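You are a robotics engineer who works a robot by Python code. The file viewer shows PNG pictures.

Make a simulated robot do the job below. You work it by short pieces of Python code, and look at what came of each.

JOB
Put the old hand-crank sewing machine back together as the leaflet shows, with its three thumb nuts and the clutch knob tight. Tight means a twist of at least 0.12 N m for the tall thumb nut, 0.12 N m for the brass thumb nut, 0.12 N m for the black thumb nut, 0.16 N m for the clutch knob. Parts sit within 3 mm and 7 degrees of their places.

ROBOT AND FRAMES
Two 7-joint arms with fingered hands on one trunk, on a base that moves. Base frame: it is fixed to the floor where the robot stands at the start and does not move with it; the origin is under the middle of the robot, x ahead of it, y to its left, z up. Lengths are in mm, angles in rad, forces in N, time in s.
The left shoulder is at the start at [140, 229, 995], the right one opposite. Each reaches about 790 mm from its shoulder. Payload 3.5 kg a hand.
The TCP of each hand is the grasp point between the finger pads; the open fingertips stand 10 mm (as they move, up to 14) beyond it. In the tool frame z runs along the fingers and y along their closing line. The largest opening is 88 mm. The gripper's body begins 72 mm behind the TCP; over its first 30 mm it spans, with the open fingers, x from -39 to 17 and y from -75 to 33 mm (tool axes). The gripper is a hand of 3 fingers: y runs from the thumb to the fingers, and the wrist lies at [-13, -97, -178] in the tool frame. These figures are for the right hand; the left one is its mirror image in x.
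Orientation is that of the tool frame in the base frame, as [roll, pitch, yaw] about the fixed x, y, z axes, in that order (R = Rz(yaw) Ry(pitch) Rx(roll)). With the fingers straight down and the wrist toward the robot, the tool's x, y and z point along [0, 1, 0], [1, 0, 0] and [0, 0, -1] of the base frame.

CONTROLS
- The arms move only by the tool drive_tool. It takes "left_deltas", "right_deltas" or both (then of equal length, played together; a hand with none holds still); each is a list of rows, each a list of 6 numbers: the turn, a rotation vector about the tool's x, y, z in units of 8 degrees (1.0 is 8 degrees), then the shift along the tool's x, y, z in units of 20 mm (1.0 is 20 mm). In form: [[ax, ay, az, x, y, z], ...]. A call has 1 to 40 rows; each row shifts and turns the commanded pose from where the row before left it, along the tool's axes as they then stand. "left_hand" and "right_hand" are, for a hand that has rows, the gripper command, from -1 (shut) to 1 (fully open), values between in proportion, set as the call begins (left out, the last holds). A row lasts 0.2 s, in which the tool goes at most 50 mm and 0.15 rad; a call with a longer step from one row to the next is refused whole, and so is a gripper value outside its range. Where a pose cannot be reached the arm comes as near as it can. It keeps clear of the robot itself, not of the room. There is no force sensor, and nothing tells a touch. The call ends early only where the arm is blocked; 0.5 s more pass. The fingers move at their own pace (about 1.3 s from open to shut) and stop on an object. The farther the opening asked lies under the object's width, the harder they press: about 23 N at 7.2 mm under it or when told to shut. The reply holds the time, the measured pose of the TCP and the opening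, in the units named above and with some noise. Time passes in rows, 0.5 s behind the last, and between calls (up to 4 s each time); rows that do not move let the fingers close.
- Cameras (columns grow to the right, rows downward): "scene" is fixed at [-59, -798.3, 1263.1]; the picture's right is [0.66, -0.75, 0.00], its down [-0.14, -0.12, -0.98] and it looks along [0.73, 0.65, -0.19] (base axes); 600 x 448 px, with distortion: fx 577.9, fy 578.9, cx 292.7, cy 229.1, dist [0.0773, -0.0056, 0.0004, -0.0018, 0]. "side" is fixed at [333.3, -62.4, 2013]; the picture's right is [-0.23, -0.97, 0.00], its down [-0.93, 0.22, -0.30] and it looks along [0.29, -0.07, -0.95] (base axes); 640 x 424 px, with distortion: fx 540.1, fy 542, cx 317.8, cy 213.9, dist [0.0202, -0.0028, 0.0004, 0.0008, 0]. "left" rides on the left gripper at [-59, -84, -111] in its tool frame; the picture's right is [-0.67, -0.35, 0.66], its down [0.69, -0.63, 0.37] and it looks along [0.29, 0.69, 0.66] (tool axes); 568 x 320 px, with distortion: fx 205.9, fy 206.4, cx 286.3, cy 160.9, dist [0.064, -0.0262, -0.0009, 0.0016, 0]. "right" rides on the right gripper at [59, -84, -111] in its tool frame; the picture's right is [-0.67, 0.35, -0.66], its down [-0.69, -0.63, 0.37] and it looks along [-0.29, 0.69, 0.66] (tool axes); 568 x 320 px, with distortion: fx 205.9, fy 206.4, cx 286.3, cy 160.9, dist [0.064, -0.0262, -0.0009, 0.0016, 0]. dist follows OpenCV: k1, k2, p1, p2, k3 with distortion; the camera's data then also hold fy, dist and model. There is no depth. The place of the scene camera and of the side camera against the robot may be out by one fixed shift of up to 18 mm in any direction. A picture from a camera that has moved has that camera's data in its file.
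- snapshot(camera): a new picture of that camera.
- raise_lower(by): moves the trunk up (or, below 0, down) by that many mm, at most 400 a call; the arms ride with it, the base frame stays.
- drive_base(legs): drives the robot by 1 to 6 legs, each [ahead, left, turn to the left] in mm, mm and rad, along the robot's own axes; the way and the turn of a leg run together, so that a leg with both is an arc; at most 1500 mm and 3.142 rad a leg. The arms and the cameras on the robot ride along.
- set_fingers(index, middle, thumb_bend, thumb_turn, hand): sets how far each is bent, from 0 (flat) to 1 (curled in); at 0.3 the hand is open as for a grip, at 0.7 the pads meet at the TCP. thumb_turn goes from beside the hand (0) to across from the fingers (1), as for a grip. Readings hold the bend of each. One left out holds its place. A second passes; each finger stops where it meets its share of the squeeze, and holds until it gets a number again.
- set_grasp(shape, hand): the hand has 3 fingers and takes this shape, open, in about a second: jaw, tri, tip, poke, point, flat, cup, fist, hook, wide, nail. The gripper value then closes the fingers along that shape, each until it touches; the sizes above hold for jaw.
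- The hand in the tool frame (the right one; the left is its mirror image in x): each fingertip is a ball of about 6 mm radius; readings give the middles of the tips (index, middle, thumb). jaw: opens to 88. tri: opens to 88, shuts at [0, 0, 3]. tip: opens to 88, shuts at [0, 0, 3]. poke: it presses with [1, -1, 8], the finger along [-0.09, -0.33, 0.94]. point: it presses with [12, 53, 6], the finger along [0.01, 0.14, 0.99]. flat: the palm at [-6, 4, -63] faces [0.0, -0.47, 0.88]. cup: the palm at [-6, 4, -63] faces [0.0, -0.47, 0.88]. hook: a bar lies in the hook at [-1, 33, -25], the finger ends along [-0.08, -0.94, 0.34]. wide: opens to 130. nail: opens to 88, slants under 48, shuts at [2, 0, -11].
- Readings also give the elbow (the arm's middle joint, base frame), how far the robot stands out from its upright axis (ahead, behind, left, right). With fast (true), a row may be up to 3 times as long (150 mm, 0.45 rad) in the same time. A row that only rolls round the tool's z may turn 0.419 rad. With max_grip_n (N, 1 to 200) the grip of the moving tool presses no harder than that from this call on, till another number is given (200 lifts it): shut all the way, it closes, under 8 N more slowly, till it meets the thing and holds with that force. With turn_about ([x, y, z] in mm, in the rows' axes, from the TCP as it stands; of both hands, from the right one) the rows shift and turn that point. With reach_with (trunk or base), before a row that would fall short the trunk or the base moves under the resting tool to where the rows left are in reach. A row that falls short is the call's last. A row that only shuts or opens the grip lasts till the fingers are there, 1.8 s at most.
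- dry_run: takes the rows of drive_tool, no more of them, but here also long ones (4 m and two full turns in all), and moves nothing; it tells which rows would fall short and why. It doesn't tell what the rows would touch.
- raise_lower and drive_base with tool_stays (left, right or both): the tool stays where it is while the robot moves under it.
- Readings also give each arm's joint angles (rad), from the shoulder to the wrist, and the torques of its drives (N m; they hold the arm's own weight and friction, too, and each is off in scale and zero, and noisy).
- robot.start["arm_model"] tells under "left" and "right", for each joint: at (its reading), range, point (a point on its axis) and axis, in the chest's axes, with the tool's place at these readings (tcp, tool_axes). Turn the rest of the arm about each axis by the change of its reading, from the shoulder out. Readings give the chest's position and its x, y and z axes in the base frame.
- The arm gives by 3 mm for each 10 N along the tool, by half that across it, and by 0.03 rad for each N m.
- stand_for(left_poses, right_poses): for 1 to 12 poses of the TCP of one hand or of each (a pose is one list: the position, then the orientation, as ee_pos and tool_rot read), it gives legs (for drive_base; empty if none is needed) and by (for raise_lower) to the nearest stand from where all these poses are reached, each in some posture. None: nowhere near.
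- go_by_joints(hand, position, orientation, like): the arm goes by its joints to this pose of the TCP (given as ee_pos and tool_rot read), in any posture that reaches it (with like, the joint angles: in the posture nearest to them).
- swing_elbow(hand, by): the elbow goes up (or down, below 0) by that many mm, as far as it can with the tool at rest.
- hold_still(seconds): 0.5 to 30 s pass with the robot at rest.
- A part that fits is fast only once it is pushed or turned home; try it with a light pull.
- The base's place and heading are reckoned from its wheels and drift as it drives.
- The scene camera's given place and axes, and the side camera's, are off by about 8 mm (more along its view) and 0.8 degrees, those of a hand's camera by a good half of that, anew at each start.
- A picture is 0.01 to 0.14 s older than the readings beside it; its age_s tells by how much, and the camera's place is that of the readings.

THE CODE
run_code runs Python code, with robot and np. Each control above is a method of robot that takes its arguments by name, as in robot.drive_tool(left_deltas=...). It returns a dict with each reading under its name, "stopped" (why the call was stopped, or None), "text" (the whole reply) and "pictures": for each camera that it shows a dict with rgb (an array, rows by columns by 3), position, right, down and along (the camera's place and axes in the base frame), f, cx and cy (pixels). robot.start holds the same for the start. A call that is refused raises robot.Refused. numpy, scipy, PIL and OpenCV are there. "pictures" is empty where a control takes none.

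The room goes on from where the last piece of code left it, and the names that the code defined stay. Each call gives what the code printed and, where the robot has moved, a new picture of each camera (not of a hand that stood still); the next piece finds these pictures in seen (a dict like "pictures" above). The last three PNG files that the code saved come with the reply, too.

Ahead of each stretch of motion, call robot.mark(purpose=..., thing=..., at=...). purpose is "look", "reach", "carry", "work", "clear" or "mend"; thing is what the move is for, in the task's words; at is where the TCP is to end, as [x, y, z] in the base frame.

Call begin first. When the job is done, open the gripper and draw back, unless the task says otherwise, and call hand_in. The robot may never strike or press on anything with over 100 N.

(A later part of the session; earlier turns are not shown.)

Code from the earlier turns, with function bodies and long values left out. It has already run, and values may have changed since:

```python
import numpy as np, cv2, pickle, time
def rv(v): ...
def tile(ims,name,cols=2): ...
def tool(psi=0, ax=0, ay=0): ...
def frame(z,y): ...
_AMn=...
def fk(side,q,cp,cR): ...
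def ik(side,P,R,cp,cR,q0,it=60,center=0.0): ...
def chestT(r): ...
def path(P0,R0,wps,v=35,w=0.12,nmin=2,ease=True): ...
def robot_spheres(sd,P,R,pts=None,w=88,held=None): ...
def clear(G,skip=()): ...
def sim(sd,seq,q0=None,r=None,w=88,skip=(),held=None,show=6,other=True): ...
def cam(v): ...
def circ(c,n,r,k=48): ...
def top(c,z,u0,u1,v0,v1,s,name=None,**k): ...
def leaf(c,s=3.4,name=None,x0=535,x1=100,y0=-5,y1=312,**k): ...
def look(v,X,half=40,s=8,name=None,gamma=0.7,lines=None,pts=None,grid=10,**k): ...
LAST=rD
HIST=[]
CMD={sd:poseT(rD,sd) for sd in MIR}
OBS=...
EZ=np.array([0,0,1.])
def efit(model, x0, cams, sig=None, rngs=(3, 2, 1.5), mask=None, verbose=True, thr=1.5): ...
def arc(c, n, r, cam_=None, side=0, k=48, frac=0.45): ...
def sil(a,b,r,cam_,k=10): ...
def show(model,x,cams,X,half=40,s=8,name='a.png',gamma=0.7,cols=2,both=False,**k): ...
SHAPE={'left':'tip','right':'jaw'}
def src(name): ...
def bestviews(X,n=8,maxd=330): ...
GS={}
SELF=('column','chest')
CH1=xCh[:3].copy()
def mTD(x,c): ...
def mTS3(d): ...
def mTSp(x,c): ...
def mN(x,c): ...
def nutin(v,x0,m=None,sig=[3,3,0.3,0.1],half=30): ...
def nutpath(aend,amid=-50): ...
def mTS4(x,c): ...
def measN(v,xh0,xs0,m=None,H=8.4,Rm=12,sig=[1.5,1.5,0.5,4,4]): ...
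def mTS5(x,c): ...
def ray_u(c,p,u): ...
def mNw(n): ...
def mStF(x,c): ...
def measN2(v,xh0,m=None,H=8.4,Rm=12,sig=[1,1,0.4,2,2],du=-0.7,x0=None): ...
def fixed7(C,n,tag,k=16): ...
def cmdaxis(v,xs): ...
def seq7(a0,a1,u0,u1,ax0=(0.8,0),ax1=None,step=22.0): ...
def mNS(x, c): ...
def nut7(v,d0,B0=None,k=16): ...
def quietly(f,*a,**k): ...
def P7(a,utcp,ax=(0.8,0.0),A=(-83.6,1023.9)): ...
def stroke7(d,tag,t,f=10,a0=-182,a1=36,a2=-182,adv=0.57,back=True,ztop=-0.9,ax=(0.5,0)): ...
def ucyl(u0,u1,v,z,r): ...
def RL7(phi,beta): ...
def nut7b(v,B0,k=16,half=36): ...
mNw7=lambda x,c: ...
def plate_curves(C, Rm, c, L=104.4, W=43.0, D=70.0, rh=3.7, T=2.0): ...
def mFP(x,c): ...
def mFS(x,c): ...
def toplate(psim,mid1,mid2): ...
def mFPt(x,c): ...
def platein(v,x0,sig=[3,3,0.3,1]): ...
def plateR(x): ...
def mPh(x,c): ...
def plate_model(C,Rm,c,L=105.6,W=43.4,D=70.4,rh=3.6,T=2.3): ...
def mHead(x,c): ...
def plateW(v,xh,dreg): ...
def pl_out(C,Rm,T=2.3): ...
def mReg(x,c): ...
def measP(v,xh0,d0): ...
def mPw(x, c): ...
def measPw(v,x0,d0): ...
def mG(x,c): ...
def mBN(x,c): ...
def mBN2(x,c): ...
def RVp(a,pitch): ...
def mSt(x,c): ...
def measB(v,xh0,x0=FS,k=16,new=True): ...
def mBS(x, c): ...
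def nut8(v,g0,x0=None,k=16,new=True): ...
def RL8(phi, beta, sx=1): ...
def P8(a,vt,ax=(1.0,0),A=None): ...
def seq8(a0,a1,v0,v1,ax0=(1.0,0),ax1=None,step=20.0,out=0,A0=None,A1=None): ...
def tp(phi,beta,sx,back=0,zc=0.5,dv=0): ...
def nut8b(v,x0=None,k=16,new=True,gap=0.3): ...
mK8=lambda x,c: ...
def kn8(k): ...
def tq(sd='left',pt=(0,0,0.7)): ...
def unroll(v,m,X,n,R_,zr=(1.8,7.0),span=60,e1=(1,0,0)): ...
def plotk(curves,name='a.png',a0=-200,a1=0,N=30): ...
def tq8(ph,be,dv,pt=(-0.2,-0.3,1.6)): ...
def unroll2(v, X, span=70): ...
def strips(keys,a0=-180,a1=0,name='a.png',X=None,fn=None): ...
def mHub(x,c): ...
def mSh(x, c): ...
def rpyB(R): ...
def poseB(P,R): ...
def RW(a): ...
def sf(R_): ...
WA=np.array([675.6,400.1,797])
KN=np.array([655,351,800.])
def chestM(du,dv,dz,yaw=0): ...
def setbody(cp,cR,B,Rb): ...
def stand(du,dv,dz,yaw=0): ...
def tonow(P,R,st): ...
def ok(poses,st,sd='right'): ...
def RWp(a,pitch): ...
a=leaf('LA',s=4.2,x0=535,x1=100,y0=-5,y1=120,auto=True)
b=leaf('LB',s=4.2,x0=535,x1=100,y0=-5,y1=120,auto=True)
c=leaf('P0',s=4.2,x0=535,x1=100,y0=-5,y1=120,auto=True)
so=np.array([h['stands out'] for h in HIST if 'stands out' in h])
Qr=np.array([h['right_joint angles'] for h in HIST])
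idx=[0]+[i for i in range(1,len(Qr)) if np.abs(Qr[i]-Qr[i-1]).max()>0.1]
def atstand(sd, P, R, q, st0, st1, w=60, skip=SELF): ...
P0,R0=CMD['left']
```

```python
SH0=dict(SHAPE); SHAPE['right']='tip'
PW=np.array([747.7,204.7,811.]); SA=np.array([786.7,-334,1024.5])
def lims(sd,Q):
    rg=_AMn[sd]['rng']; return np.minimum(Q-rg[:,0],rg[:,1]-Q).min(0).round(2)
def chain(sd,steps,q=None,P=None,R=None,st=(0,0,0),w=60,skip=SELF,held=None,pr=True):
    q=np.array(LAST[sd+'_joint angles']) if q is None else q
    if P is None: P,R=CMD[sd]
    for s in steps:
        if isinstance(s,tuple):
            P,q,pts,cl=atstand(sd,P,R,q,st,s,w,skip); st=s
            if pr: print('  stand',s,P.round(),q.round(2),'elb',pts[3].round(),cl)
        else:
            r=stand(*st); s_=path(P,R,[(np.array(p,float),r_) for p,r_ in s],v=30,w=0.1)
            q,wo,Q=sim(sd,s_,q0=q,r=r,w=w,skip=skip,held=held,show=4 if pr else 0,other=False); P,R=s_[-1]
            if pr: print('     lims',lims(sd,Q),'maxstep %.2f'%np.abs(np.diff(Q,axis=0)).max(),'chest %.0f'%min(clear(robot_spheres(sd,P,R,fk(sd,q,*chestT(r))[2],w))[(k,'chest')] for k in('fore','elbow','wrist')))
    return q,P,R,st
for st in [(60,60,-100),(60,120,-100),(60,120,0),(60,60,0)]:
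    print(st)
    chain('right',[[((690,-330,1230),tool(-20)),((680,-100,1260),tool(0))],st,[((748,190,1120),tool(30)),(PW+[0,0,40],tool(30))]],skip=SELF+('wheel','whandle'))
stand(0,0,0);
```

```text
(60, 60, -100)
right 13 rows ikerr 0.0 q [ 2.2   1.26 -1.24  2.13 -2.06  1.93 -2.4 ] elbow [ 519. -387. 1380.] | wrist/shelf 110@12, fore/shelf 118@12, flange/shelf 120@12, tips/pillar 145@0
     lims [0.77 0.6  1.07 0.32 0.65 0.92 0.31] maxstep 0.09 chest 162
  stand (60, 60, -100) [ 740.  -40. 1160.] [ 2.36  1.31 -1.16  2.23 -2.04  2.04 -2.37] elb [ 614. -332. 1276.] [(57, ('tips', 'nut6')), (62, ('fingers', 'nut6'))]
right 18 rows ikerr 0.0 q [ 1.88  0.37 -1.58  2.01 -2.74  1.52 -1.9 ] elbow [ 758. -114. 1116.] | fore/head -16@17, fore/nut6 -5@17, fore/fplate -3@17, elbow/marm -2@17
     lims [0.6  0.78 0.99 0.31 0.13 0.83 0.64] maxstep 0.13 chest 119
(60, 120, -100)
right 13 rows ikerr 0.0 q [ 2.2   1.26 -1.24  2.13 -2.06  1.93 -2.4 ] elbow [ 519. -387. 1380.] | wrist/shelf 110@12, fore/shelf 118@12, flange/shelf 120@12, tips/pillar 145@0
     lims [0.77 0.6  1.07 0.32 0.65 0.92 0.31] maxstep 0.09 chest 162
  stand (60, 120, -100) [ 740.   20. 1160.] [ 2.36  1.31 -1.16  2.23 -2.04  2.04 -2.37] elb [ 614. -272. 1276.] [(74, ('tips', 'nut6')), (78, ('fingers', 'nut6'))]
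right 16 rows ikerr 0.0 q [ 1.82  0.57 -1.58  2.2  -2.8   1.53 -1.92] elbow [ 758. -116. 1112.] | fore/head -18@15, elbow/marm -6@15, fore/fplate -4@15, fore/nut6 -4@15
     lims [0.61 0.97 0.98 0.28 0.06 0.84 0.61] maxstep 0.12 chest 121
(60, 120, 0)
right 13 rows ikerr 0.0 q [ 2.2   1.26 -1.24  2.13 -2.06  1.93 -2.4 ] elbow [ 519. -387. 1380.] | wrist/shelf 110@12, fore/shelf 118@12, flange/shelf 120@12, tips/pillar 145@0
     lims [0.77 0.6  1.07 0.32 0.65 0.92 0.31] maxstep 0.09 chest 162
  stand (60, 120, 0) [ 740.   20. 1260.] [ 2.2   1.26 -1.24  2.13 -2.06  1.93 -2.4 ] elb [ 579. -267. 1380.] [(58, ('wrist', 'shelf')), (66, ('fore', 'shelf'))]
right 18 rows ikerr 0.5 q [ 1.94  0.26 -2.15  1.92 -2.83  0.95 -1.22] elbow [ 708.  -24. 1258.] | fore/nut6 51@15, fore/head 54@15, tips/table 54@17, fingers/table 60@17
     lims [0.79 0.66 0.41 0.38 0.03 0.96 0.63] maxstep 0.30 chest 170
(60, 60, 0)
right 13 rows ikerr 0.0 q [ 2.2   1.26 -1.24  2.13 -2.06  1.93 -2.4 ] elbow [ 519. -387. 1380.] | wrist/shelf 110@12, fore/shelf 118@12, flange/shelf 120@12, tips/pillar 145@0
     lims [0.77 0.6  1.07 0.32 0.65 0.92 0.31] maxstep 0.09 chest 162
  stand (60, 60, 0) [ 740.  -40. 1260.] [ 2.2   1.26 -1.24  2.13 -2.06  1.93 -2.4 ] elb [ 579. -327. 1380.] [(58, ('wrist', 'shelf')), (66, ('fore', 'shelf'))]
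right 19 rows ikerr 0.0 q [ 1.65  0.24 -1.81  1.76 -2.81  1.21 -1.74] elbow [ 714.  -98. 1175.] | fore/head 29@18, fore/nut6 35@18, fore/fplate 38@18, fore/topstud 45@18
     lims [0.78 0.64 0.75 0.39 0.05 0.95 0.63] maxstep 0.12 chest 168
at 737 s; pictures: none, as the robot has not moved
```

```python
import time
def manifold(sd,P,R,r,n=30,w=50,skip=(),seed=0,q0=None,fam=None):
    cp,cR=chestT(r); rg=_AMn[sd]['rng']; rr=np.random.default_rng(seed); out=[]
    for i in range(n):
        qi=rr.uniform(rg[:,0]*0.8,rg[:,1]*0.9) if q0 is None else np.clip(np.array(q0)+rr.normal(0,0.5,7),rg[:,0]+.05,rg[:,1]-.05)
        q,e,ea,pts=ik(sd,np.array(P,float),R,cp,cR,qi,40,0.0)
        if e+ea>1: continue
        if fam is not None and not fam(q): continue
        cl=clear(robot_spheres(sd,np.array(P,float),R,pts,w),skip); ca={k:v for k,v in cl.items() if k[0] in('wrist','fore','elbow','upper') and k!=('upper','chest')}; k=min(ca,key=ca.get)
        lim=np.minimum(q-rg[:,0],rg[:,1]-q).min(); out.append((min(lim*150,ca[k]),q,lim,ca[k],k,pts[3]))
    out.sort(key=lambda o:-o[0]); return out
t0=time.time()
for st in [(0,120,0),(0,180,0),(0,180,-100),(0,120,-100),(60,120,0),(60,180,0),(60,180,-50)]:
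    r=stand(*st); print(st)
    for nm,P,R in [('wheel-30',PW,tool(-30)),('wheel30',PW,tool(30)),('wheel90',PW,tool(90))]:
        o=manifold('right',P,R,r,14,q0=[1.7,0.3,-1.7,1.8,-2.4,1.3,-1.8],fam=lambda q:q[5]>0 and q[4]<0)
        if o: print('  ',nm,o[0][1].round(2),'lim %.2f clr %.0f'%o[0][2:4],o[0][4],o[0][5].round())
        else: print('  ',nm,None)
print(time.time()-t0); stand(0,0,0);
```

```text
(0, 120, 0)
   wheel-30 [ 1.77  0.01 -2.04  1.37 -2.37  1.47 -1.13] lim 0.41 clr 110 ('fore', 'head') [ 636.   31. 1183.]
   wheel30 [ 1.8   0.25 -2.18  1.64 -2.78  0.76 -1.32] lim 0.09 clr 70 ('fore', 'head') [ 654.  -33. 1214.]
   wheel90 [ 1.22  0.44 -1.39  1.36 -1.77  0.85  2.31] lim 0.69 clr 2 ('fore', 'head') [ 628. -132. 1074.]
(0, 180, 0)
   wheel-30 [ 1.76  0.18 -2.09  1.58 -2.47  1.45 -1.04] lim 0.39 clr 114 ('fore', 'head') [ 651.   44. 1197.]
   wheel30 None
   wheel90 [ 1.17  0.61 -1.38  1.48 -1.73  0.85  2.23] lim 0.77 clr 8 ('fore', 'head') [ 616. -124. 1079.]
(0, 180, -100)
   wheel-30 [ 2.15  0.34 -1.99  1.91 -2.34  1.57 -1.02] lim 0.52 clr 82 ('elbow', 'nut6') [ 683.   33. 1184.]
   wheel30 [ 2.    0.69 -1.98  2.12 -2.75  1.02 -1.62] lim 0.11 clr 33 ('fore', 'head') [ 686.  -80. 1166.]
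   wheel90 [ 1.5   0.83 -1.4   1.85 -1.76  0.88  2.56] lim 0.45 clr -23 ('fore', 'bnut') [ 665. -156. 1050.]
(0, 120, -100)
   wheel-30 [ 2.19  0.17 -1.96  1.71 -2.22  1.56 -1.07] lim 0.57 clr 85 ('elbow', 'head') [ 670.   26. 1178.]
   wheel30 [ 2.18  0.43 -2.08  1.97 -2.63  0.9  -1.4 ] lim 0.23 clr 49 ('fore', 'head') [ 682.  -52. 1197.]
   wheel90 [ 1.56  0.66 -1.42  1.74 -1.82  0.87  2.67] lim 0.33 clr -37 ('fore', 'bnut') [ 685. -163. 1047.]
(60, 120, 0)
   wheel-30 [ 1.81 -0.02 -2.05  1.57 -2.41  1.56 -0.96] lim 0.38 clr 86 ('elbow', 'nut6') [ 692.   43. 1193.]
   wheel30 None
   wheel90 [ 1.2   0.51 -1.46  1.63 -2.    0.79  2.64] lim 0.36 clr -31 ('fore', 'bnut') [ 683. -155. 1075.]
(60, 180, 0)
   wheel-30 [ 1.88  0.09 -2.17  1.77 -2.42  1.43 -0.79] lim 0.40 clr 91 ('wrist', 'column') [ 702.   77. 1220.]
   wheel30 None
   wheel90 [ 1.14  0.69 -1.44  1.74 -1.94  0.78  2.53] lim 0.47 clr -17 ('fore', 'bnut') [ 666. -148. 1080.]
(60, 180, -50)
   wheel-30 [ 2.07  0.17 -2.1   1.94 -2.36  1.5  -0.78] lim 0.47 clr 102 ('elbow', 'nut6') [ 718.   73. 1214.]
   wheel30 None
   wheel90 [ 1.32  0.79 -1.45  1.93 -1.98  0.8   2.71] lim 0.29 clr -41 ('fore', 'bnut') [ 694. -161. 1067.]
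2.370453357696533
at 737 s; pictures: none, as the robot has not moved
```

```python
t0=time.time()
PK=np.array([655,351,803.]); PWa=np.array([675.6,400.1,797.])
for st in [(0,60,0),(0,120,0),(0,180,0),(0,240,0),(0,120,-100),(0,180,-100),(0,240,-100),(60,120,0),(60,180,0),(60,240,0),(60,180,-100)]:
    r=stand(*st); s=str(st)
    for nm,P,ps in [('wheel',PW,(-90,-30,30)),('knob',PK,(-30,0,30,60,90)),('wash',PWa,(-30,0,30,60,90))]:
        s+=' | '+nm+' '
        for p_ in ps:
            o=manifold('right',P,tool(p_),r,6,q0=[1.7,0.3,-1.7,1.8,-2.4,1.3,-1.8],fam=lambda q:q[5]>0 and q[4]<0)
            s+='%d:%s%s '%(p_,'Y' if ok([(P,tool(p_))],st) else 'n','' if not o else '(%.0f)'%o[0][0])
    print(s)
print(time.time()-t0); stand(0,0,0);
```

```text
(0, 60, 0) | wheel -90:n -30:n(41) 30:Y(44)  | knob -30:n 0:n 30:n(15) 60:n(36) 90:n  | wash -30:n 0:n 30:n 60:n 90:n 
(0, 120, 0) | wheel -90:n(23) -30:n(62) 30:Y(12)  | knob -30:n 0:n(20) 30:n(31) 60:n(43) 90:n  | wash -30:n 0:n 30:n(21) 60:n(40) 90:n 
(0, 180, 0) | wheel -90:n(66) -30:Y(49) 30:Y  | knob -30:n(25) 0:Y(37) 30:Y(30) 60:Y(17) 90:Y(59)  | wash -30:n 0:n(24) 30:n(37) 60:n(49) 90:n 
(0, 240, 0) | wheel -90:n(91) -30:Y(41) 30:Y  | knob -30:Y(45) 0:Y(38) 30:Y 60:Y(5) 90:Y(63)  | wash -30:n(30) 0:Y(41) 30:Y(26) 60:Y(24) 90:n 
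(0, 120, -100) | wheel -90:n(62) -30:Y(62) 30:Y(35)  | knob -30:n(17) 0:n(39) 30:Y(56) 60:Y(59) 90:Y(44)  | wash -30:n 0:n(18) 30:Y(43) 60:Y(55) 90:n 
(0, 180, -100) | wheel -90:n(53) -30:Y(55) 30:Y(16)  | knob -30:Y(45) 0:Y(56) 30:Y(54) 60:Y(33) 90:Y(76)  | wash -30:n(24) 0:Y(45) 30:Y(58) 60:Y(59) 90:Y(8) 
(0, 240, -100) | wheel -90:n(47) -30:Y(58) 30:Y(9)  | knob -30:Y(65) 0:Y(56) 30:Y(23) 60:Y(18) 90:Y(77)  | wash -30:Y(51) 0:Y(54) 30:Y(48) 60:Y(37) 90:Y(73) 
(60, 120, 0) | wheel -90:n(42) -30:Y(55) 30:Y  | knob -30:n 0:n(11) 30:Y(23) 60:Y(15) 90:Y(55)  | wash -30:n 0:n 30:n(16) 60:n(36) 90:n 
(60, 180, 0) | wheel -90:n(69) -30:Y(43) 30:Y  | knob -30:n(19) 0:Y(15) 30:Y(20) 60:Y 90:Y(39)  | wash -30:n 0:n(16) 30:Y(23) 60:Y(16) 90:n(56) 
(60, 240, 0) | wheel -90:Y(65) -30:Y(33) 30:Y  | knob -30:n(17) 0:Y(15) 30:Y 60:Y 90:Y(43)  | wash -30:n(24) 0:Y(20) 30:Y(18) 60:Y 90:Y(52) 
(60, 180, -100) | wheel -90:Y(65) -30:Y(67) 30:Y  | knob -30:n(27) 0:n(20) 30:Y(40) 60:Y(13) 90:Y(42)  | wash -30:n(16) 0:n(35) 30:n(42) 60:Y(37) 90:Y(66) 
64.63953065872192
at 737 s; pictures: scene, side
```

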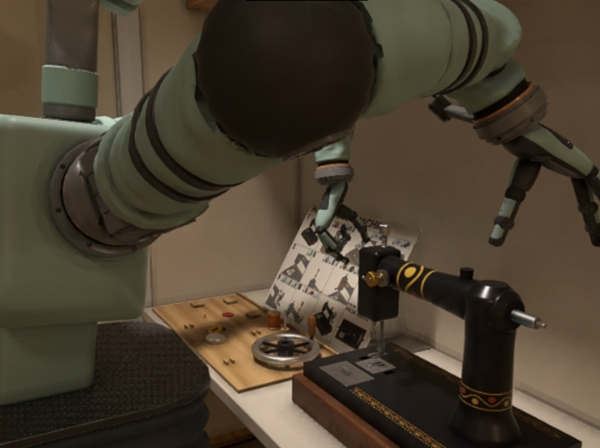

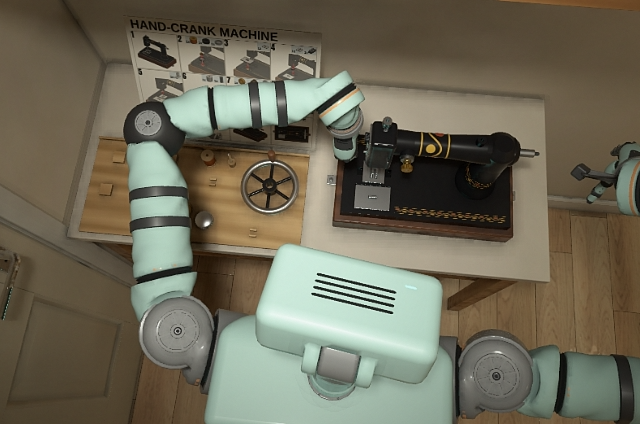

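```python
print(WA,KN); 
bv=bestviews([675.6,400.1,793],12,260); print(bv); bk=bestviews([655,351,797],12,260); print(bk)
ims=[look(b[1],[675.6,400.1,793],34*120/b[0],450/(68*120/b[0]),gamma=0.6) for b in bv[:8]]; tile(ims,'a.png',4)
ims=[look(b[1],[655,351,797],50*120/b[0],450/(100*120/b[0]),gamma=0.6) for b in bk[:8]]; tile(ims,'b.png',4)
PP=np.array([786.7,-322,1024.5])
for st in [(0,-60,-100),(0,-120,-100),(0,-180,-100),(0,-240,-100)]:
    r=stand(*st); s=str(st)
    for a in range(-180,121,30):
        o=manifold('right',PP,RW(a),r,8,q0=[0.6,1.3,0,1.75,-1.55,1.9,np.clip(-1.7+np.radians(a),-2.9,2.9)],fam=lambda q:q[5]>0 and q[4]<0,skip=('shaft',))
        s+=' %d:%s'%(a,'-' if not o else '(%.0f)'%o[0][0])
    print(s)
stand(0,0,0);
```

```text
[675.6 400.1 797. ] [655. 351. 800.]
[(123, 'M2', -88, 52), (123, 'M3', -89, 51), (126, 'M35', -20, 51), (126, 'M36', -21, 50), (126, 'M37', -21, 50), (133, 'M4', -89, 55), (133, 'M5', -89, 55), (133, 'M6', -90, 55), (138, 'M39', 10, 49), (140, 'M1', -88, 55), (142, 'M38', 10, 51), (147, 'M41', 11, 52)]
[(125, 'M39', -26, 53), (131, 'M38', -27, 54), (135, 'M41', -25, 56), (145, 'M42', -26, 60), (149, 'M40', -24, 61), (157, 'L5', -46, 35), (157, 'M2', -98, 36), (157, 'M3', -99, 36), (162, 'L4', -44, 37), (164, 'M4', -99, 40), (164, 'M5', -99, 40), (164, 'M6', -99, 40)]
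(0, -60, -100) -180:(89) -150:- -120:- -90:(32) -60:(96) -30:(112) 0:(139) 30:(105) 60:(37) 90:- 120:-
(0, -120, -100) -180:- -150:- -120:- -90:(60) -60:(73) -30:(89) 0:(118) 30:(138) 60:(79) 90:(40) 120:(59)
(0, -180, -100) -180:- -150:- -120:- -90:(58) -60:(56) -30:(73) 0:(102) 30:(135) 60:(115) 90:(88) 120:(103)
(0, -240, -100) -180:- -150:- -120:- -90:(47) -60:(46) -30:(63) 0:(92) 30:(126) 60:(132) 90:(113) 120:(119)
at 737 s; pictures: a.png, b.png
```

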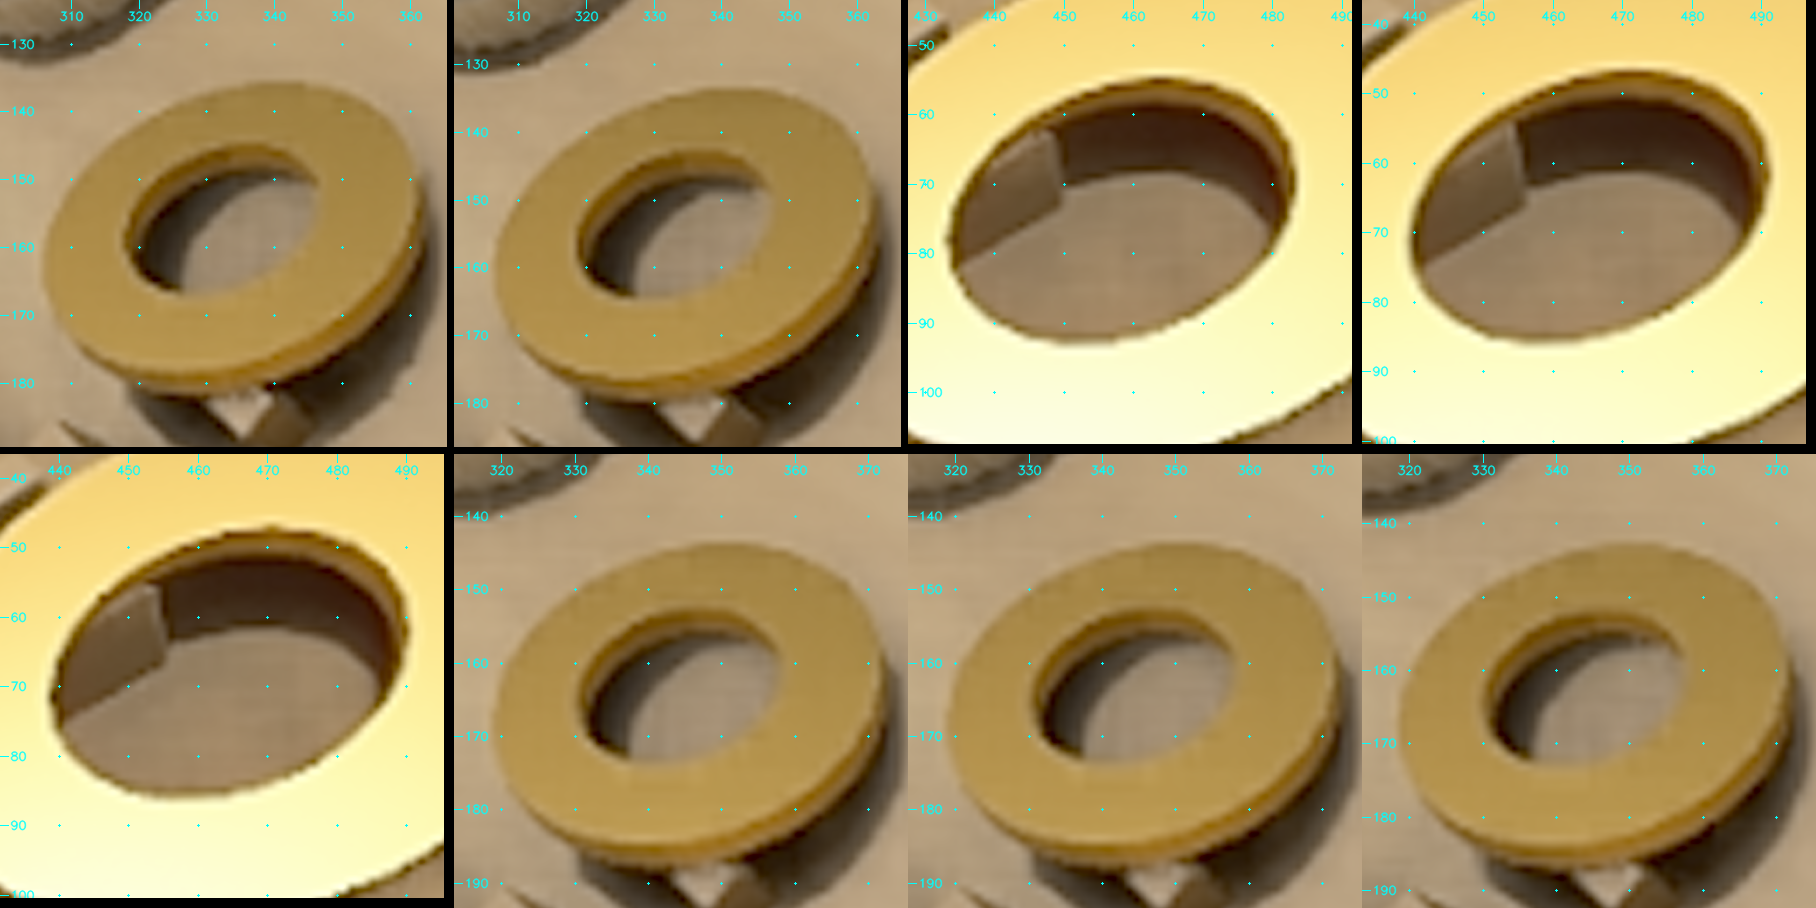

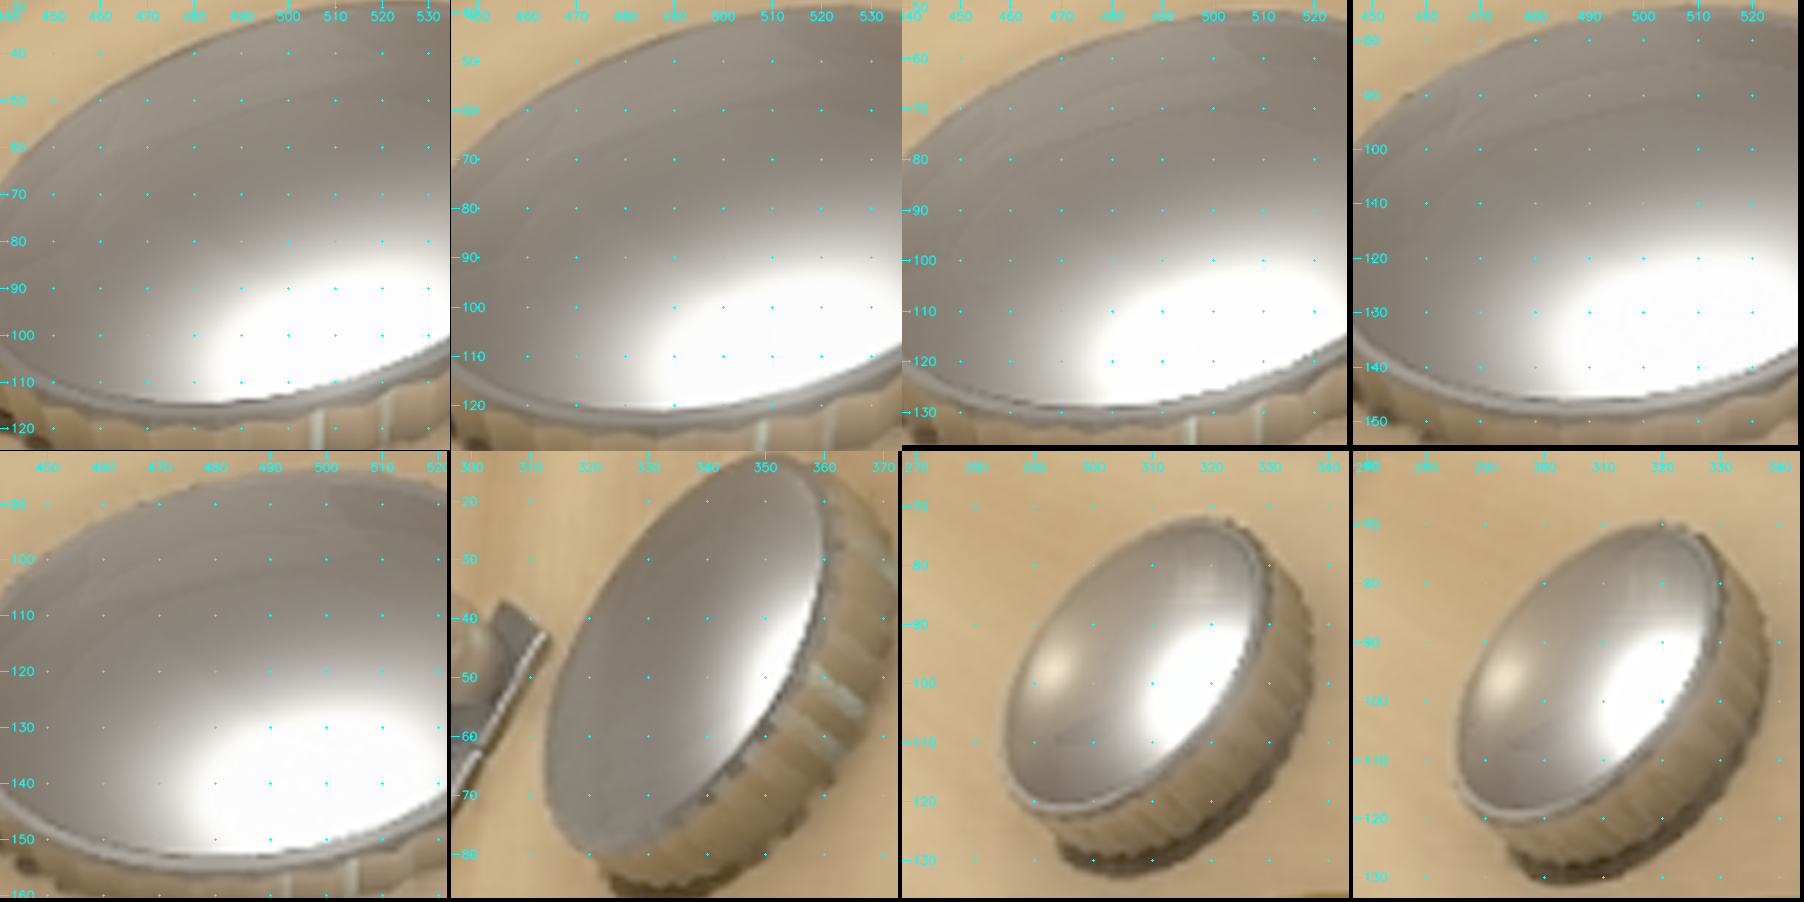

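```python
def nrm(a,b): return rv(np.radians([a,b,0]))@EZ
def mWa(x,c):
    n=nrm(x[3],x[4]); T=np.array(x[:3]); return [circ(T,n,x[5],48),circ(T,n,x[6],32),arc(T-n*x[7],n,x[5],c,1,frac=0.3),arc(T-n*x[7],n,x[6],c,-1,frac=0.3)]
cs=[cam(k) for k in('M2','M35','M39','M41')]
xWa=efit(mWa,[675.6,400.1,795,0,0,17,8.5,2],cs,[3,3,3,15,15,1,1,1],(5,3,2,1.5))
show(mWa,xWa,cs,xWa[:3],60,3.7,'a.png',cols=4)
for c in cs: efit(mWa,xWa,[c],[2,2,2,5,5,.01,.01,.01],(2,1.5))
def mKn(x,c):
    T=np.array(x[:3]); return [arc(T,EZ,x[3],c,1,frac=0.45),arc(T-EZ*x[4],EZ,x[3],c,1,frac=0.42)]+sil(T,T-EZ*x[4],x[3],c,8)
ks=[cam(k) for k in('M39','M42','L5','M2')]
xKn=efit(mKn,[655,351,801,22,12],ks,[3,3,3,2,3],(5,3,2,1.5))
show(mKn,xKn,ks,xKn[:3],75,3,'b.png',cols=4,both=True)
print(nrm(xWa[3],xWa[4]))
```

```text
fit [675.26 401.01 795.52   3.89 -19.68  15.88   8.26   0.01] +- [0.06 0.05 0.1  0.49 0.47 0.05 0.05 0.13] n 505 med px 0.24
fit [675.28 401.03 795.6    3.93 -19.8   15.88   8.26   0.01] +- [0.08 0.5  0.64 0.65 0.62 0.01 0.01 0.01] n 130 med px 0.01
fit [675.14 401.04 795.56   4.06 -19.57  15.88   8.26   0.01] +- [0.29 0.11 0.4  0.86 0.85 0.01 0.01 0.01] n 130 med px 0.11
fit [674.87 400.03 795.94   4.31 -20.06  15.88   8.26   0.01] +- [0.48 0.11 0.58 1.37 1.42 0.01 0.01 0.01] n 130 med px 0.07
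fit [675.23 401.38 796.36   3.8  -20.32  15.88   8.26   0.01] +- [0.5  0.13 0.67 1.63 1.7  0.01 0.01 0.01] n 130 med px 0.06
fit [656.39 350.38 800.16  21.23  13.6 ] +- [0.17 0.13 0.25 0.11 0.28] n 221 med px 0.45
[-0.34 -0.07  0.94]
at 737 s; pictures: a.png, b.png
```

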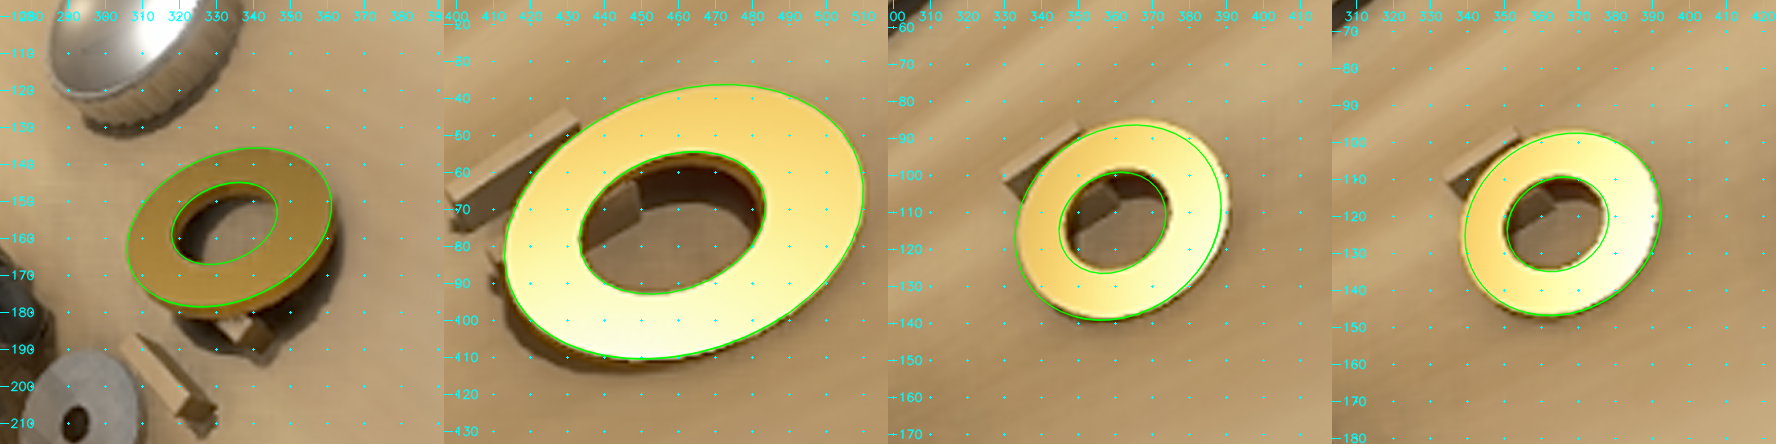

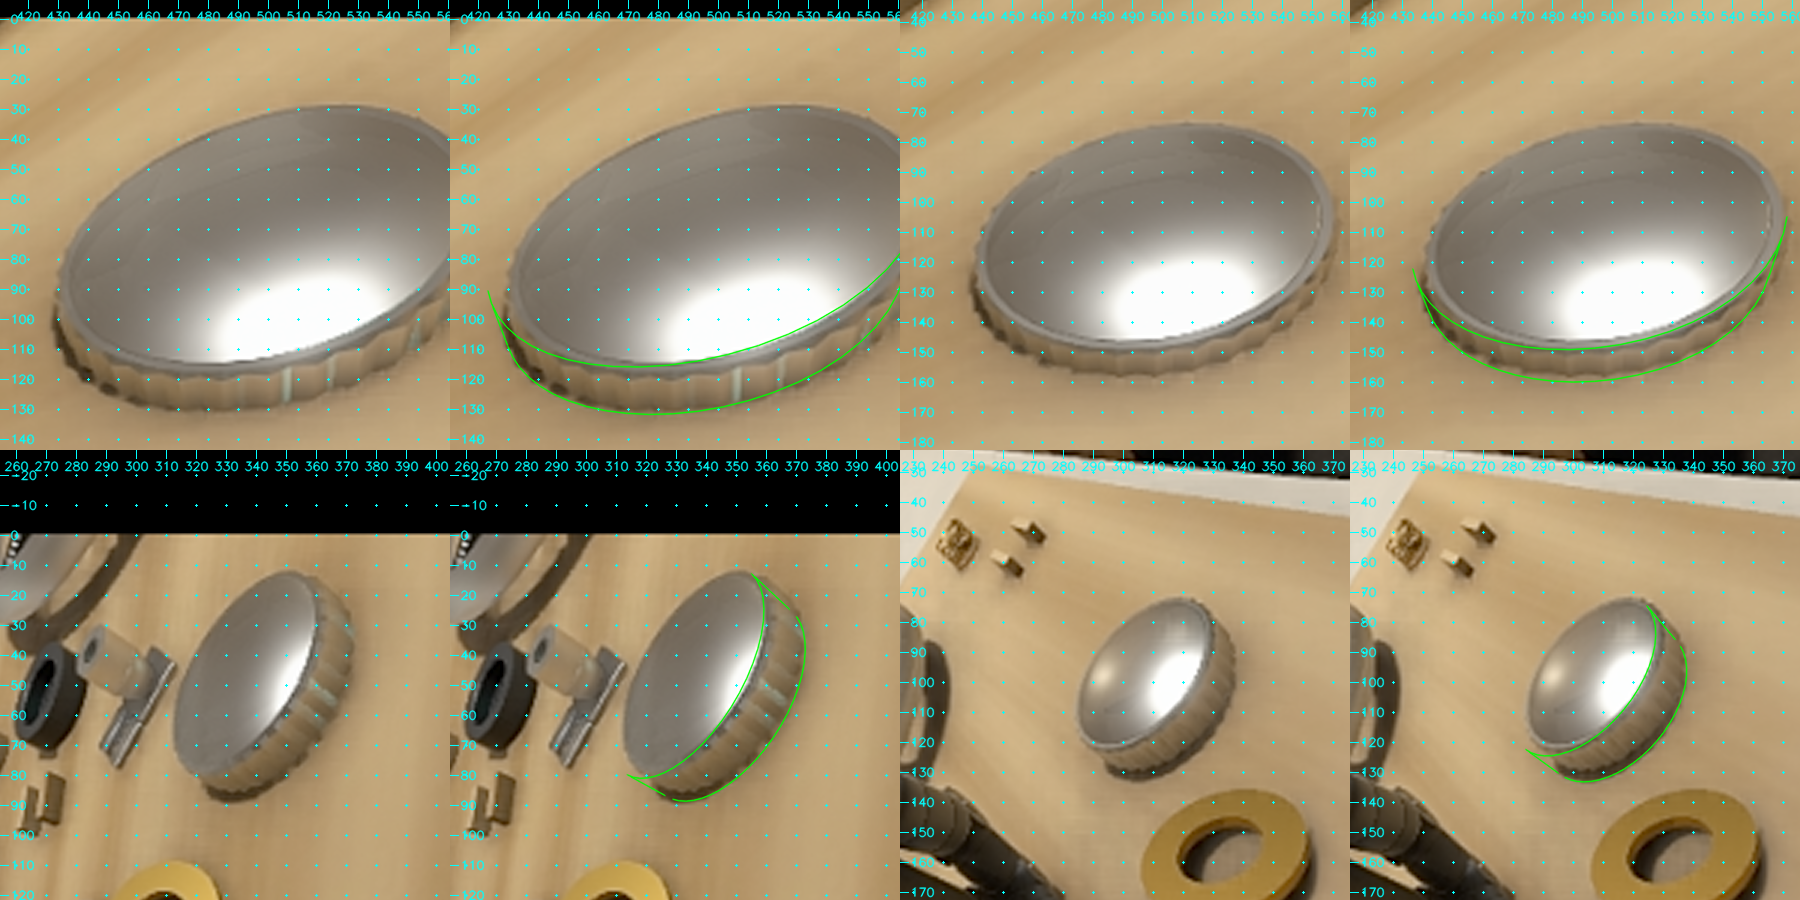

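```python
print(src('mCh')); print(CH1)
import inspect
for k in ['chock1','chock2','chock3','chock4']:
    g=np.stack(np.meshgrid(np.arange(600,830,1.),np.arange(200,520,1.),[792.],indexing='ij'),-1).reshape(-1,3); d=OBS[k](g); X=g[d<=0]; print(k,X.min(0) if len(X) else None,X.max(0) if len(X) else None)
ims=[top(k,795.5,645,710,375,440,7,grid=5,gamma=0.55) for k in ('M2','M35','M39','M41','M5','M37')]; tile(ims,'a.png',3)
```

```text
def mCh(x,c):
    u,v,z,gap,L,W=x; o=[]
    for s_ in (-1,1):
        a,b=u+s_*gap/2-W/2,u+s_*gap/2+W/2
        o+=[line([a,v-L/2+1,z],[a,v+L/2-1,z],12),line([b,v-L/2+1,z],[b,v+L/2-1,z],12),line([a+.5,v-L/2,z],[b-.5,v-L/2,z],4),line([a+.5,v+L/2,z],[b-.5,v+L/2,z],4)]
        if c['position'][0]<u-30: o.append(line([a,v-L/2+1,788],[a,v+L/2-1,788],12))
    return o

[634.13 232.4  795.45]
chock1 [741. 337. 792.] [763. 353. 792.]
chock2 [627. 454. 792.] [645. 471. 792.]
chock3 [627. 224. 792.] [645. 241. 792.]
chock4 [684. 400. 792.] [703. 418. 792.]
at 737 s; pictures: a.png
```

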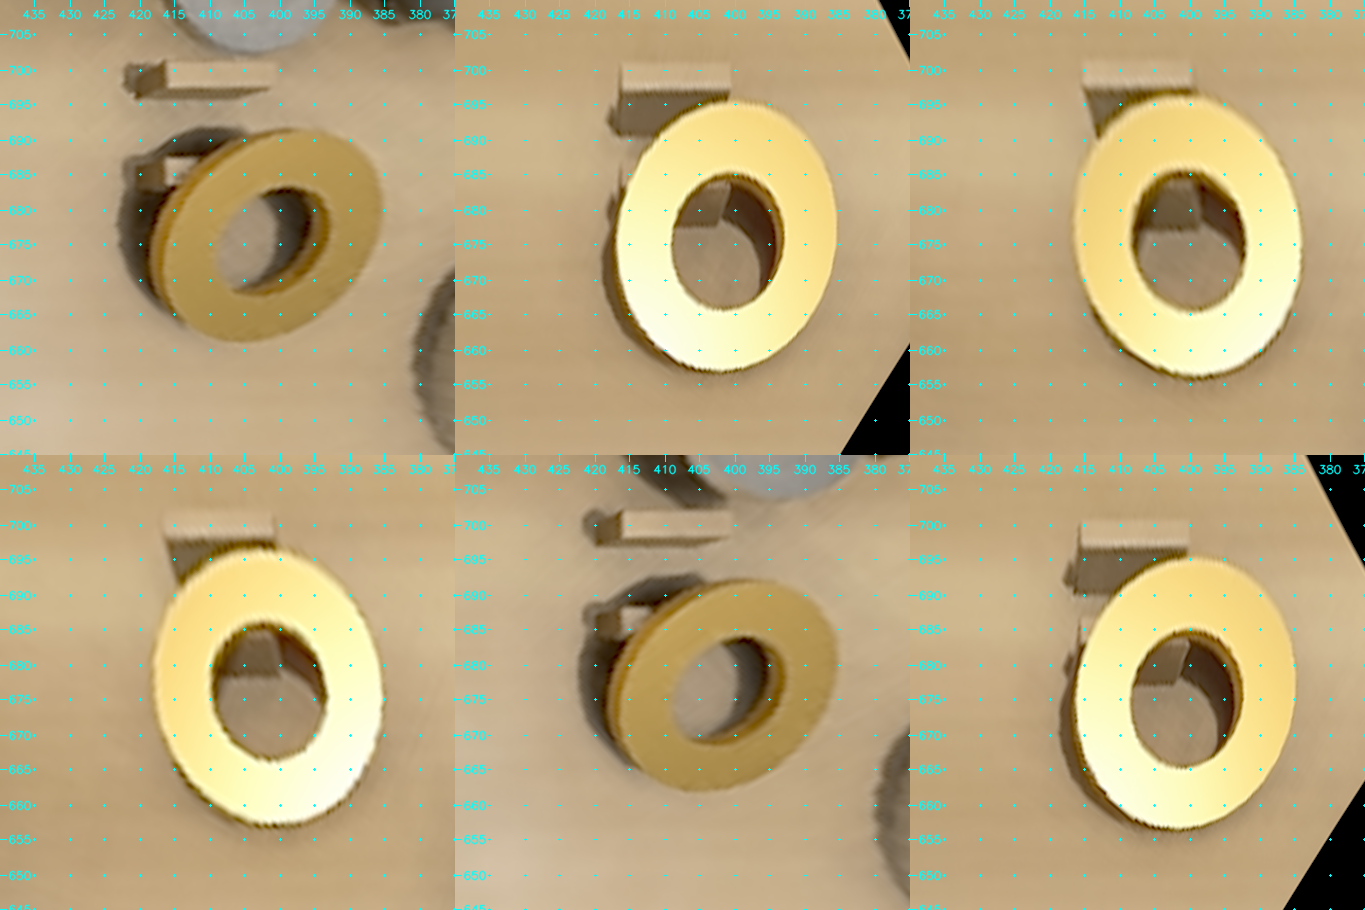

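```python
nW=nrm(xWa[3],xWa[4]); yW=np.cross(EZ,-nW); yW/=np.linalg.norm(yW); yW*=np.sign(yW[1]); print(yW)
def RWa(t): # t=1: square to the washer, t=0: straight down
    z=-(EZ*(1-t)+nW*t); return frame(z,yW)
t0=time.time()
for st in [(0,120,-100),(0,180,-100),(0,220,-100),(40,140,-100),(40,180,-100),(0,180,-160),(0,140,-160)]:
    r=stand(*st); print(st)
    for t in (0,0.5,1):
        o=manifold('right',PWa,RWa(t),r,24,skip=('washer',)); 
        f1=[x for x in o if x[1][5]>0 and x[1][4]<0][:1]
        print('  t',t,'Y' if ok([(PWa,RWa(t))],st) else 'n',[(x[1].round(2),round(x[2],2),round(x[3]),x[4],x[5].round()) for x in f1])
print(time.time()-t0); stand(0,0,0);
```

```text
[-0.19  0.98  0.  ]
(0, 120, -100)
  t 0 n [(array([ 1.72,  0.03, -1.5 ,  1.24, -1.69,  0.84,  2.61]), np.float64(0.39), 23, ('elbow', 'head'), array([ 674.,   30., 1041.]))]
  t 0.5 n [(array([ 1.51,  0.02, -1.29,  1.38, -2.29,  1.06,  2.68]), np.float64(0.33), 27, ('elbow', 'head'), array([663.,  14., 986.]))]
  t 1 Y [(array([ 2.13, -0.01, -1.92,  1.5 , -2.28,  0.38, -2.57]), np.float64(0.4), 83, ('elbow', 'head'), array([ 658.,   67., 1143.]))]
(0, 180, -100)
  t 0 Y [(array([ 1.59,  0.22, -1.41,  1.51, -1.91,  0.94,  2.66]), np.float64(0.34), 8, ('elbow', 'head'), array([ 687.,   24., 1019.]))]
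  t 0.5 Y [(array([ 2.27,  0.09, -2.11,  1.63, -2.26,  0.05, -2.21]), np.float64(0.46), 114, ('wrist', 'wheel'), array([ 656.,  110., 1188.]))]
  t 1 Y [(array([ 2.06,  0.19, -1.91,  1.74, -2.53,  0.47, -2.48]), np.float64(0.33), 72, ('elbow', 'head'), array([ 682.,   71., 1144.]))]
(0, 220, -100)
  t 0 n [(array([ 1.49,  0.33, -1.34,  1.65, -2.02,  1.03,  2.64]), np.float64(0.36), 9, ('elbow', 'head'), array([685.,  22., 999.]))]
  t 0.5 Y [(array([ 2.2 ,  0.23, -2.08,  1.77, -2.39,  0.13, -2.25]), np.float64(0.47), 114, ('wrist', 'wheel'), array([ 675.,  106., 1185.]))]
  t 1 Y [(array([ 2.  ,  0.32, -1.89,  1.88, -2.62,  0.53, -2.51]), np.float64(0.24), 62, ('elbow', 'head'), array([ 693.,   69., 1139.]))]
(40, 140, -100)
  t 0 Y [(array([ 1.59,  0.08, -1.39,  1.48, -2.04,  0.98,  2.79]), np.float64(0.21), -17, ('elbow', 'head'), array([ 715.,   22., 1009.]))]
  t 0.5 Y [(array([ 2.31, -0.03, -2.05,  1.59, -2.31,  0.12, -2.1 ]), np.float64(0.37), 105, ('elbow', 'chest'), array([ 676.,  106., 1185.]))]
  t 1 Y [(array([ 2.07,  0.05, -1.84,  1.69, -2.53,  0.59, -2.49]), np.float64(0.33), 51, ('elbow', 'head'), array([ 709.,   68., 1133.]))]
(40, 180, -100)
  t 0 n [(array([ 1.62,  0.22, -1.47,  1.65, -2.01,  0.89,  2.88]), np.float64(0.12), -24, ('elbow', 'head'), array([ 729.,   26., 1026.]))]
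  t 0.5 Y [(array([ 2.22,  0.11, -2.01,  1.75, -2.43,  0.24, -2.17]), np.float64(0.43), 106, ('elbow', 'head'), array([ 703.,  102., 1180.]))]
  t 1 Y [(array([ 2.04,  0.17, -1.86,  1.85, -2.66,  0.63, -2.43]), np.float64(0.2), 53, ('elbow', 'head'), array([ 722.,   75., 1136.]))]
(0, 180, -160)
  t 0 Y [(array([ 1.9 ,  0.31, -1.48,  1.66, -1.77,  0.86,  2.85]), np.float64(0.15), -19, ('elbow', 'head'), array([ 721.,   26., 1029.]))]
  t 0.5 Y [(array([ 2.55,  0.16, -2.1 ,  1.77, -2.47,  0.01, -1.83]), np.float64(0.4), 109, ('fore', 'chest'), array([ 651.,  111., 1188.]))]
  t 1 Y [(array([ 2.4 ,  0.24, -1.93,  1.87, -2.48,  0.42, -2.27]), np.float64(0.38), 89, ('elbow', 'head'), array([ 680.,   83., 1159.]))]
(0, 140, -160)
  t 0 Y [(array([ 2.31,  0.14, -1.87,  1.5 , -0.89,  0.41,  2.6 ]), np.float64(0.41), 53, ('elbow', 'head'), array([ 685.,   63., 1124.]))]
  t 0.5 Y [(array([ 2.53,  0.07, -2.05,  1.61, -0.78,  0.09,  2.76]), np.float64(0.25), 98, ('elbow', 'chest'), array([ 647.,   94., 1171.]))]
  t 1 Y [(array([ 2.4 ,  0.13, -1.9 ,  1.72, -2.28,  0.4 , -2.42]), np.float64(0.53), 81, ('elbow', 'head'), array([ 671.,   73., 1148.]))]
14.720959663391113
at 737 s; pictures: scene, side
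```

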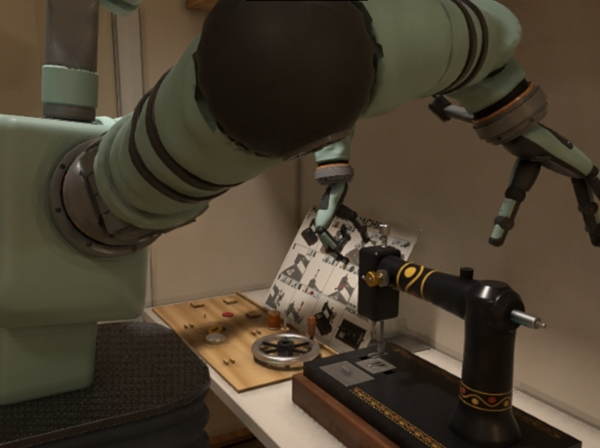

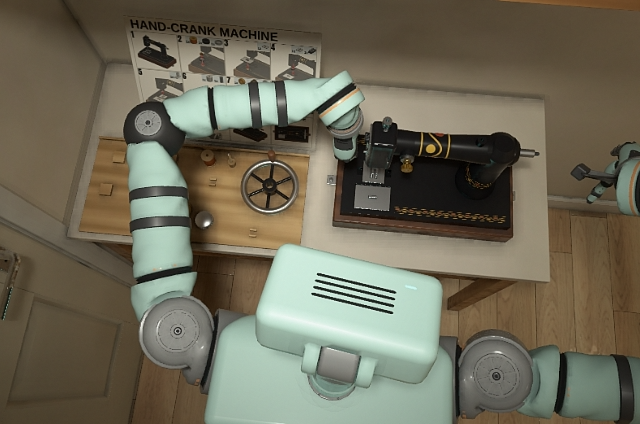

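```python
STA=(0,140,-100); STB=(0,-120,-100)
r=stand(*STA); cp,cR=chestT(r); GR=[]
for P,R,q0 in [(PW,tool(-30),[2.19,.17,-1.96,1.71,-2.22,1.56,-1.07]),(PK,tool(30),[2.1,.1,-1.9,1.6,-2.3,1.0,-1.5]),(PWa,RWa(1),[2.13,0,-1.92,1.5,-2.28,.38,-2.57])]:
    q=q0
    for dz in (0,100,200,300):
        Pp=P+[0,-dz*0.3,dz]; q,e,ea,pts=ik('right',Pp,R,cp,cR,q,40); GR.append(np.vstack(list(robot_spheres('right',Pp,R,pts,50).values())))
    print(q.round(2),e)
GR=np.vstack(GR)
P0,R0=CMD['left']; res=[]
for u in (760,840,900):
  for v in (220,280,340):
    for z in (1200,1270):
      for nm,R in [('R0',R0),('t-90',tool(-90)),('t-90p',rv(np.array([0,-1.,0])*np.radians(30))@tool(-90)),('t-60p',rv(np.array([0,-1.,0])*np.radians(30))@tool(-60))]:
        stand(0,0,0); P=np.array([u,v,z],float); s_=path(P0,R0,[(P0+[0,60,40],R0),(P,R)],v=48,w=0.14)
        q,wo,Q=sim('left',s_,w=40,skip=SELF+('blnut','fplate','head','nut6','topstud','tens','bnut'),show=0,other=False)
        c0=min(x[0] for x in wo.values())
        P1,q1,pts,cl=atstand('left',P,R,q,(0,0,0),STA); G=np.vstack(list(robot_spheres('left',P1,R,pts,40).values()))
        ca=(np.linalg.norm(G[:,None,:3]-GR[None,:,:3],axis=2)-G[:,None,3]-GR[None,:,3]).min()
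        _,_,_,cb=atstand('left',P,R,q,(0,0,0),STB)
        res.append((min(c0,cl[0][0],ca,cb[0][0]),u,v,z,nm,round(c0),cl[0],round(ca),cb[0],q1.round(2),pts[3].round()))
res.sort(key=lambda x:-x[0])
for x in res[:10]: print(x)
stand(0,0,0);
```

```text
[ 2.75  0.83 -1.86  1.92 -1.84  1.76 -1.74] 0.0015813495025859077
[ 2.7   0.72 -1.6   2.02 -1.7   1.21 -2.08] 0.001939831608599905
[ 2.94  0.68 -2.37  2.05 -1.11 -0.03 -2.97] 130.43050544986724
(58, 900, 220, 1200, 't-90', 69, (58, ('elbow', 'wallL')), 79, (83, ('wrist', 'wallB')), array([ 1.93,  1.06, -1.23,  1.04, -1.46,  1.89,  1.51]), array([ 657.,  552., 1187.]))
(52.45041154541627, 900, 220, 1200, 'R0', 52, (54, ('elbow', 'wallL')), 81, (111, ('tips', 'leaflet')), array([ 2.09,  1.12, -1.43,  1.31, -1.7 ,  2.02, -0.13]), array([ 640.,  556., 1222.]))
(41, 900, 340, 1200, 't-90', 69, (41, ('wrist', 'wallL')), 62, (56, ('wrist', 'wallB')), array([ 2.09,  0.82, -2.53,  0.16, -0.87,  2.62,  0.41]), array([ 683.,  494., 1189.]))
(40, 900, 280, 1200, 't-90', 69, (40, ('elbow', 'wallL')), 83, (83, ('wrist', 'wallB')), array([ 1.93,  1.14, -1.29,  0.96, -1.46,  2.  ,  1.32]), array([ 644.,  570., 1190.]))
(28, 900, 280, 1200, 'R0', 52, (28, ('elbow', 'wallL')), 87, (111, ('tips', 'leaflet')), array([ 2.08,  1.23, -1.46,  1.29, -1.72,  2.07, -0.29]), array([ 621.,  582., 1220.]))
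(16, 840, 220, 1200, 'R0', 52, (16, ('elbow', 'wallL')), 90, (100, ('tips', 'blnut')), array([ 2.06,  1.27, -1.33,  1.62, -1.67,  1.99,  0.06]), array([ 612.,  594., 1219.]))
(9, 840, 220, 1200, 't-90', 69, (9, ('elbow', 'wallL')), 91, (83, ('fingers', 'head')), array([ 1.84,  1.25, -1.13,  1.42, -1.4 ,  1.77,  1.74]), array([ 623.,  601., 1181.]))
(9, 900, 340, 1200, 'R0', 52, (9, ('elbow', 'wallL')), 92, (111, ('tips', 'leaflet')), array([ 2.08,  1.31, -1.51,  1.22, -1.76,  2.13, -0.48]), array([ 605.,  601., 1219.]))
(7, 900, 220, 1270, 't-90p', 19, (7, ('elbow', 'wallL')), 92, (119, ('wrist', 'shelf')), array([ 1.88,  1.27, -1.  ,  1.45, -1.56,  1.5 ,  1.7 ]), array([ 616.,  603., 1193.]))
(3.610663021664095, 900, 280, 1270, 't-90', 4, (80, ('elbow', 'wallL')), 76, (84, ('wrist', 'wallB')), array([ 2.13,  1.03, -1.44,  0.68, -1.53,  2.26,  1.13]), array([ 650.,  530., 1231.]))
at 737 s; pictures: none, as the robot has not moved
```

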